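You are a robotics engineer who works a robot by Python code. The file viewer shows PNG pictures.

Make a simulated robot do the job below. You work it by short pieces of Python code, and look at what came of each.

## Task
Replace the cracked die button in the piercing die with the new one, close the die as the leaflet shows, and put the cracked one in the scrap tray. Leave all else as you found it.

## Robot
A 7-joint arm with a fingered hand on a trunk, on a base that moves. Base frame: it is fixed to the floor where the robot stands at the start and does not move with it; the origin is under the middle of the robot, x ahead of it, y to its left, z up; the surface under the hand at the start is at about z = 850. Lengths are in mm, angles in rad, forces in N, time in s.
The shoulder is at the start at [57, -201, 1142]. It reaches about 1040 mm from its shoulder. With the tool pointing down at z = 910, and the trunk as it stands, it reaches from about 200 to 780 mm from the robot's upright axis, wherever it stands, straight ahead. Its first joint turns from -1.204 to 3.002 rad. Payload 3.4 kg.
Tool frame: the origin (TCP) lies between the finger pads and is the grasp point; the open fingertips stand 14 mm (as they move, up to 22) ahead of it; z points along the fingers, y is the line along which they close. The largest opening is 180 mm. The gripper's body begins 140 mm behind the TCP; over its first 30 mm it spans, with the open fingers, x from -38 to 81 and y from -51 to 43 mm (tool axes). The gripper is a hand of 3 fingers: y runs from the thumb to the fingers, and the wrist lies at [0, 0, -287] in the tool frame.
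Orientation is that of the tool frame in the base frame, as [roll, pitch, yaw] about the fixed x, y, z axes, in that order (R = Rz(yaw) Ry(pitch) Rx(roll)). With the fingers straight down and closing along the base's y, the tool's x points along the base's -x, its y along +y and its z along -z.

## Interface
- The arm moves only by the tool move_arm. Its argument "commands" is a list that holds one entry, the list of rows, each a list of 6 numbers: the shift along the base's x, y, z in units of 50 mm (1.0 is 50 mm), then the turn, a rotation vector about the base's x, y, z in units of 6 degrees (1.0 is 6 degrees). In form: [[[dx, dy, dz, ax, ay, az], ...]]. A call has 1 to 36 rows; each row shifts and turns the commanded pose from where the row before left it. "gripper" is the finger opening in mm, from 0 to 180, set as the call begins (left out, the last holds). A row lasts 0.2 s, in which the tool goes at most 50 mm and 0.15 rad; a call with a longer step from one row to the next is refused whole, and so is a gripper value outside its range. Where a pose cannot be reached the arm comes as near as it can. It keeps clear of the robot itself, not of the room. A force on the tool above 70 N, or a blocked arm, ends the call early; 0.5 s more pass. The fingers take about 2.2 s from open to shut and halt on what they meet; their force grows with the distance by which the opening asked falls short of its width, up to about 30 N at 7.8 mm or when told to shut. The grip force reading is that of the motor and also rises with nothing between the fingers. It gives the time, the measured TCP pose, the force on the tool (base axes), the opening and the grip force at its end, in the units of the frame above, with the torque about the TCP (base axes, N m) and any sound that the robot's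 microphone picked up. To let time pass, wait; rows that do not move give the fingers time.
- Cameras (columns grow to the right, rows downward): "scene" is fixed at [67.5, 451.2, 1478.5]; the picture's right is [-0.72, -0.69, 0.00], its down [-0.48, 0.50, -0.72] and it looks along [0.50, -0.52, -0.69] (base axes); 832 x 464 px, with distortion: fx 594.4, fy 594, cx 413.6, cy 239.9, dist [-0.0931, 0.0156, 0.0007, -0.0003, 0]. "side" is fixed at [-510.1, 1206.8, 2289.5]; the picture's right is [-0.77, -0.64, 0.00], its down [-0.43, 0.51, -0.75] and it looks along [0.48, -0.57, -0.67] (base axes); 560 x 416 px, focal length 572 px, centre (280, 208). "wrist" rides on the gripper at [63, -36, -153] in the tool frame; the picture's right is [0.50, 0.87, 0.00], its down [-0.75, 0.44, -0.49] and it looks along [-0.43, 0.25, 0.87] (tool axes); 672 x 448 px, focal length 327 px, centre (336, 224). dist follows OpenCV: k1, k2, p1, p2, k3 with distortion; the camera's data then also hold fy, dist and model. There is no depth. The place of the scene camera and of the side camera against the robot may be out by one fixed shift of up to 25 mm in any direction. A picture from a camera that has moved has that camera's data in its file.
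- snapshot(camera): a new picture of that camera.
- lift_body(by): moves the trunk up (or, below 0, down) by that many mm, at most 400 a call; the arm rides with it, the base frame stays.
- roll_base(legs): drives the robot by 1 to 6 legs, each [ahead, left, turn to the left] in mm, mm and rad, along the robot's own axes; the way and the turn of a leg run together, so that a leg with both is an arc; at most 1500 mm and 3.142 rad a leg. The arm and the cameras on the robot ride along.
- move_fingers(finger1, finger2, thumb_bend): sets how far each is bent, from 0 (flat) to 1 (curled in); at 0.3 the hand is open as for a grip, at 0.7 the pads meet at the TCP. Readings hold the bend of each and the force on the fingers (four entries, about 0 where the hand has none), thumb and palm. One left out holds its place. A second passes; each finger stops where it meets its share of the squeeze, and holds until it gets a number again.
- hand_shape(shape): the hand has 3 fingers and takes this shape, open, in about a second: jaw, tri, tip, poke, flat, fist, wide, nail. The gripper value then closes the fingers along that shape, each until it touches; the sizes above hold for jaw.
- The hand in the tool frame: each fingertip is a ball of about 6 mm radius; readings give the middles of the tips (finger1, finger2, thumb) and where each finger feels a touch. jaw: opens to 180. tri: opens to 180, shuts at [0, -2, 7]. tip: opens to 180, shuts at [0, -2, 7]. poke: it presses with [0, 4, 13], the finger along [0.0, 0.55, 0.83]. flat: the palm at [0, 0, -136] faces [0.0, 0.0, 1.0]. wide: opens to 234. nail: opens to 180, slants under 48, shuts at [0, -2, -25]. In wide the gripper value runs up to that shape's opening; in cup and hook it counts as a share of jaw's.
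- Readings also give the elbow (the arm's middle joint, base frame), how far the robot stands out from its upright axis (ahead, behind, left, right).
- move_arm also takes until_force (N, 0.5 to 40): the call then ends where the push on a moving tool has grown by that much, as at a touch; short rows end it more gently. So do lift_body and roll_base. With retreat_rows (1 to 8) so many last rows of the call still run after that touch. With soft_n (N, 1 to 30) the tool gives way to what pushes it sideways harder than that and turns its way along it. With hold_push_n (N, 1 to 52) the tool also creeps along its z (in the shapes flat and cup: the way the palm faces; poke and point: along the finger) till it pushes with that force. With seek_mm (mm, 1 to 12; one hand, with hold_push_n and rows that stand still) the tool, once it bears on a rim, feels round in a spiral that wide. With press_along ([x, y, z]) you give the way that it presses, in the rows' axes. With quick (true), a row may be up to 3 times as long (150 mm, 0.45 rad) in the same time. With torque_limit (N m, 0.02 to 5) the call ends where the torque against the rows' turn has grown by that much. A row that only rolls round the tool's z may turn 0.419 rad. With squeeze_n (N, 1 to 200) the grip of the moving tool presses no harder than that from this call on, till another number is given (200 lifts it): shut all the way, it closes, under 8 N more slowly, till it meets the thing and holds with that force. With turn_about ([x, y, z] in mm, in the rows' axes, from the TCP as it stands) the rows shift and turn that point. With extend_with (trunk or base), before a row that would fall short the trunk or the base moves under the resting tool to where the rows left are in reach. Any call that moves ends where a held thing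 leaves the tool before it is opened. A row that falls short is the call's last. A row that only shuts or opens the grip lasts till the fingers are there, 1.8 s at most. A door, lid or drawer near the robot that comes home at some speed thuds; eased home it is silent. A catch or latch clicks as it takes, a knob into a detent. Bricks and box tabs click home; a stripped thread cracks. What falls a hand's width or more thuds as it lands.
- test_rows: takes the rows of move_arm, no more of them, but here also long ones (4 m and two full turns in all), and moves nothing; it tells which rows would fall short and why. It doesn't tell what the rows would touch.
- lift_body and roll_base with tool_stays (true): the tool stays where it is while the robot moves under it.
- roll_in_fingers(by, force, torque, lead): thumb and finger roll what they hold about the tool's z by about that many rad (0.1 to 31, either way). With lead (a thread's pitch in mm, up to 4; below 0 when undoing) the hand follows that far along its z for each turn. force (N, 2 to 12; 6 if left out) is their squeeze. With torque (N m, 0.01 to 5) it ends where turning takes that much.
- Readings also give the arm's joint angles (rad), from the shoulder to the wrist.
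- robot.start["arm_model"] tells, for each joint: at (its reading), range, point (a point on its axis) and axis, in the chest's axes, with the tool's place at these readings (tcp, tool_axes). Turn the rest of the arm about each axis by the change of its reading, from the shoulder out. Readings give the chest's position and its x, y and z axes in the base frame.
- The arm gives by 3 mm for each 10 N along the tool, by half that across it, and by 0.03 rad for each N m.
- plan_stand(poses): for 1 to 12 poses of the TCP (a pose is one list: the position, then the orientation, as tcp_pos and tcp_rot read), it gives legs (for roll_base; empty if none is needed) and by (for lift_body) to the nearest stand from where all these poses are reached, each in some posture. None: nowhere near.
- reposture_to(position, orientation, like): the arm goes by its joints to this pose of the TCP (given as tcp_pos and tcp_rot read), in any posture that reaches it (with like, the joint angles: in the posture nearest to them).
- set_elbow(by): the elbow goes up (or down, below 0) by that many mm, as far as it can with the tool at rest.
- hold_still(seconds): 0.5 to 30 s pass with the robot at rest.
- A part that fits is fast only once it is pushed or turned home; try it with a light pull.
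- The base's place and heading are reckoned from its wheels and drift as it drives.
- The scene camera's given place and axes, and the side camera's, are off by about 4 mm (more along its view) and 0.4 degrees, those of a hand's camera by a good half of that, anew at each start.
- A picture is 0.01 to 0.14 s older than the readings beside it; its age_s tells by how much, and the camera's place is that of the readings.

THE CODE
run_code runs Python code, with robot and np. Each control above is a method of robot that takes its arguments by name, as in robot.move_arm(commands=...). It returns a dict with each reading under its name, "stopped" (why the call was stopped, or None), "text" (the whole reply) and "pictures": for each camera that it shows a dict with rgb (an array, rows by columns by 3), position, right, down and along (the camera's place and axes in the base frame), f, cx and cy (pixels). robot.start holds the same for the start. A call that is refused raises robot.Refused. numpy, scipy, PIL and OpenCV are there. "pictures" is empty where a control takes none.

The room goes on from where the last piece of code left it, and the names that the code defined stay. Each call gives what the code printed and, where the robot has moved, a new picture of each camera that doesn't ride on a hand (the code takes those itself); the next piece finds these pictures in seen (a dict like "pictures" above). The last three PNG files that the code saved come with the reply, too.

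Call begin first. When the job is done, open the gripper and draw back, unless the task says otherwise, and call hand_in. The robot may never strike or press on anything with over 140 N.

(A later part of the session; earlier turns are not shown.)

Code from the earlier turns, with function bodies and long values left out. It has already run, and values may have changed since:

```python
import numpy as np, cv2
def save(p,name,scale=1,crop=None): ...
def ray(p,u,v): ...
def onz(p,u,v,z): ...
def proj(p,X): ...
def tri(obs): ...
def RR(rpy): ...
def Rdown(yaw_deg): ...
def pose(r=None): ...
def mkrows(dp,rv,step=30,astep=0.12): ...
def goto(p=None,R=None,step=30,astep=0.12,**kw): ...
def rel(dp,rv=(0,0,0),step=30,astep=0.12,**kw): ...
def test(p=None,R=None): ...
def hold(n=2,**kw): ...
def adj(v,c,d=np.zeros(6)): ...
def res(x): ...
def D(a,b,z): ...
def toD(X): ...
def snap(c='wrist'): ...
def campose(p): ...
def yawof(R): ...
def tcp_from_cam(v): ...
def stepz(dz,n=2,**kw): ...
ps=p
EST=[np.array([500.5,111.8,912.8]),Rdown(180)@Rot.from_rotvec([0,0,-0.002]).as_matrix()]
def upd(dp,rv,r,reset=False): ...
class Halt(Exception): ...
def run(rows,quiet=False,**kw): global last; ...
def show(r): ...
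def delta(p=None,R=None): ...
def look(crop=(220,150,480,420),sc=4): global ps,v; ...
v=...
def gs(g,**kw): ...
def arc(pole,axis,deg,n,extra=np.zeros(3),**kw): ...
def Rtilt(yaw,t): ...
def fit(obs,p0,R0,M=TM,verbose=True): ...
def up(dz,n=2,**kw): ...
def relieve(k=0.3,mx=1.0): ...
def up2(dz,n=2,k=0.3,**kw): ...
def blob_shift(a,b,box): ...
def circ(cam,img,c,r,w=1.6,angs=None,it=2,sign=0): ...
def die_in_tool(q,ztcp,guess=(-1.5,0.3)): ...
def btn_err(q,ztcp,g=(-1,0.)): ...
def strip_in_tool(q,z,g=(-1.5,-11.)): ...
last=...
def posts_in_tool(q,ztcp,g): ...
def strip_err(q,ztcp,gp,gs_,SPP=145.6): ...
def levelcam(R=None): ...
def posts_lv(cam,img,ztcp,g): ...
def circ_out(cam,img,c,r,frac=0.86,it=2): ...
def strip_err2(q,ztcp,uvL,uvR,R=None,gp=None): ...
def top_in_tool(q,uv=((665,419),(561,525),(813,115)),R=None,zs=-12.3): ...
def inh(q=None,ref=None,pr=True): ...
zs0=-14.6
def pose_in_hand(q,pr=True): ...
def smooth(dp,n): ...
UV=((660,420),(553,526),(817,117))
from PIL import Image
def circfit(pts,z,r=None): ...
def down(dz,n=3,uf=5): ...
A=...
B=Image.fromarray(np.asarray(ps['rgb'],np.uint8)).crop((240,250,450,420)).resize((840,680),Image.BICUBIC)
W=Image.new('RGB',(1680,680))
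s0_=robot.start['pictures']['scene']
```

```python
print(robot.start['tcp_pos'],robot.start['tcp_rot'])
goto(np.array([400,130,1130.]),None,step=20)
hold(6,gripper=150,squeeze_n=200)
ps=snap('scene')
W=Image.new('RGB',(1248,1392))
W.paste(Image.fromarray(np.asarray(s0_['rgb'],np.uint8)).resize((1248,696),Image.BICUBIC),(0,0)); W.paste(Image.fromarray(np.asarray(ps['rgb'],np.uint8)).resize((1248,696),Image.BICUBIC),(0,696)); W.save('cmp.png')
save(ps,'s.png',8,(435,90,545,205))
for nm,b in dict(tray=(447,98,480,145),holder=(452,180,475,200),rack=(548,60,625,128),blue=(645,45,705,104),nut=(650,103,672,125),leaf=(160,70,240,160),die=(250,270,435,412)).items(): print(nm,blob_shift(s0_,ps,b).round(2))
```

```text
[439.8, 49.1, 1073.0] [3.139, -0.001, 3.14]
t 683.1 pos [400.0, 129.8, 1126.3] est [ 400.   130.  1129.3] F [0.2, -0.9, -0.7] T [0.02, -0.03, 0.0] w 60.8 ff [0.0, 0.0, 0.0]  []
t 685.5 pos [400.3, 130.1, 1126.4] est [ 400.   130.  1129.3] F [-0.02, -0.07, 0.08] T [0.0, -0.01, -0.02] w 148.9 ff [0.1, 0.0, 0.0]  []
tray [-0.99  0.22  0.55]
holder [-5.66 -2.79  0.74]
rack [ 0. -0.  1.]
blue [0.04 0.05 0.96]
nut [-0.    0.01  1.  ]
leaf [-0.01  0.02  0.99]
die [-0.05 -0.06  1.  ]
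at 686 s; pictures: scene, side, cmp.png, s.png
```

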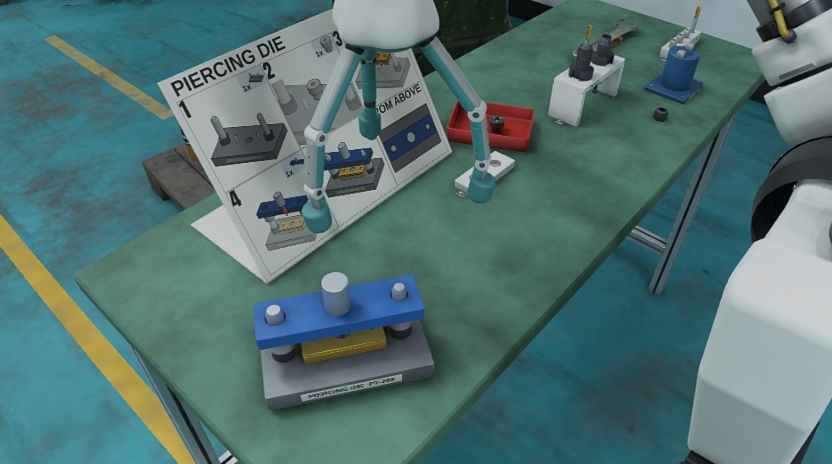

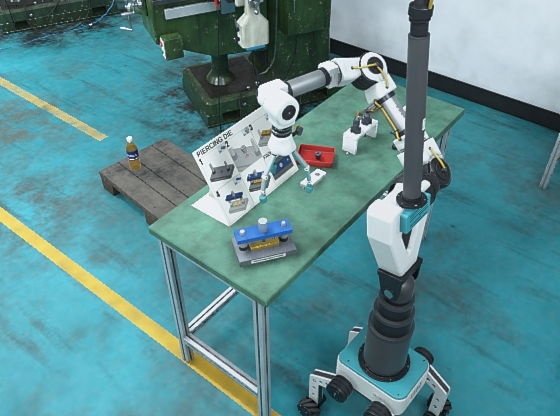

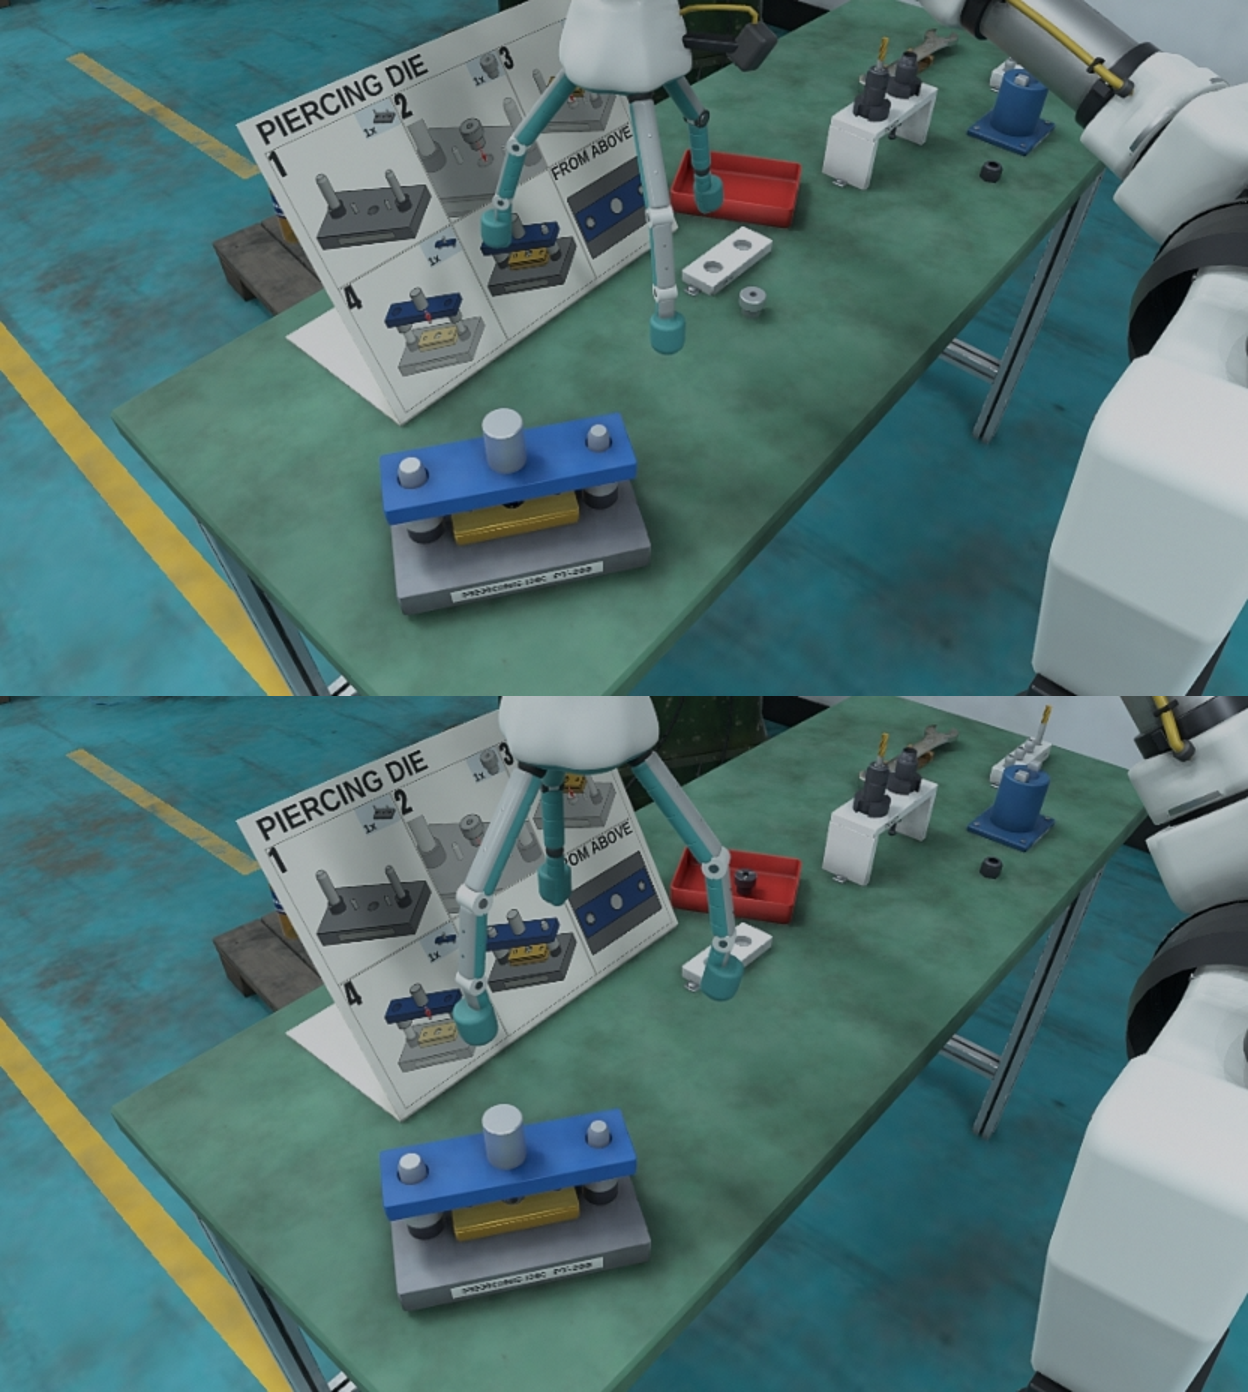

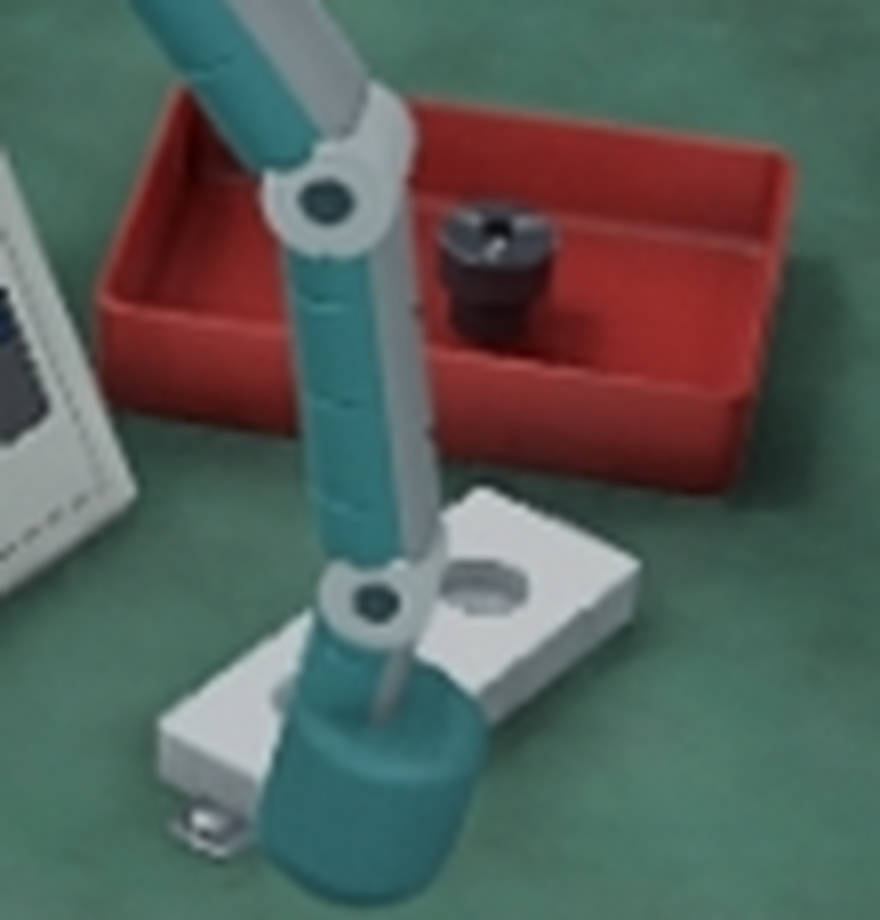

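Request:
hand_in()

```text
Handed in.
```

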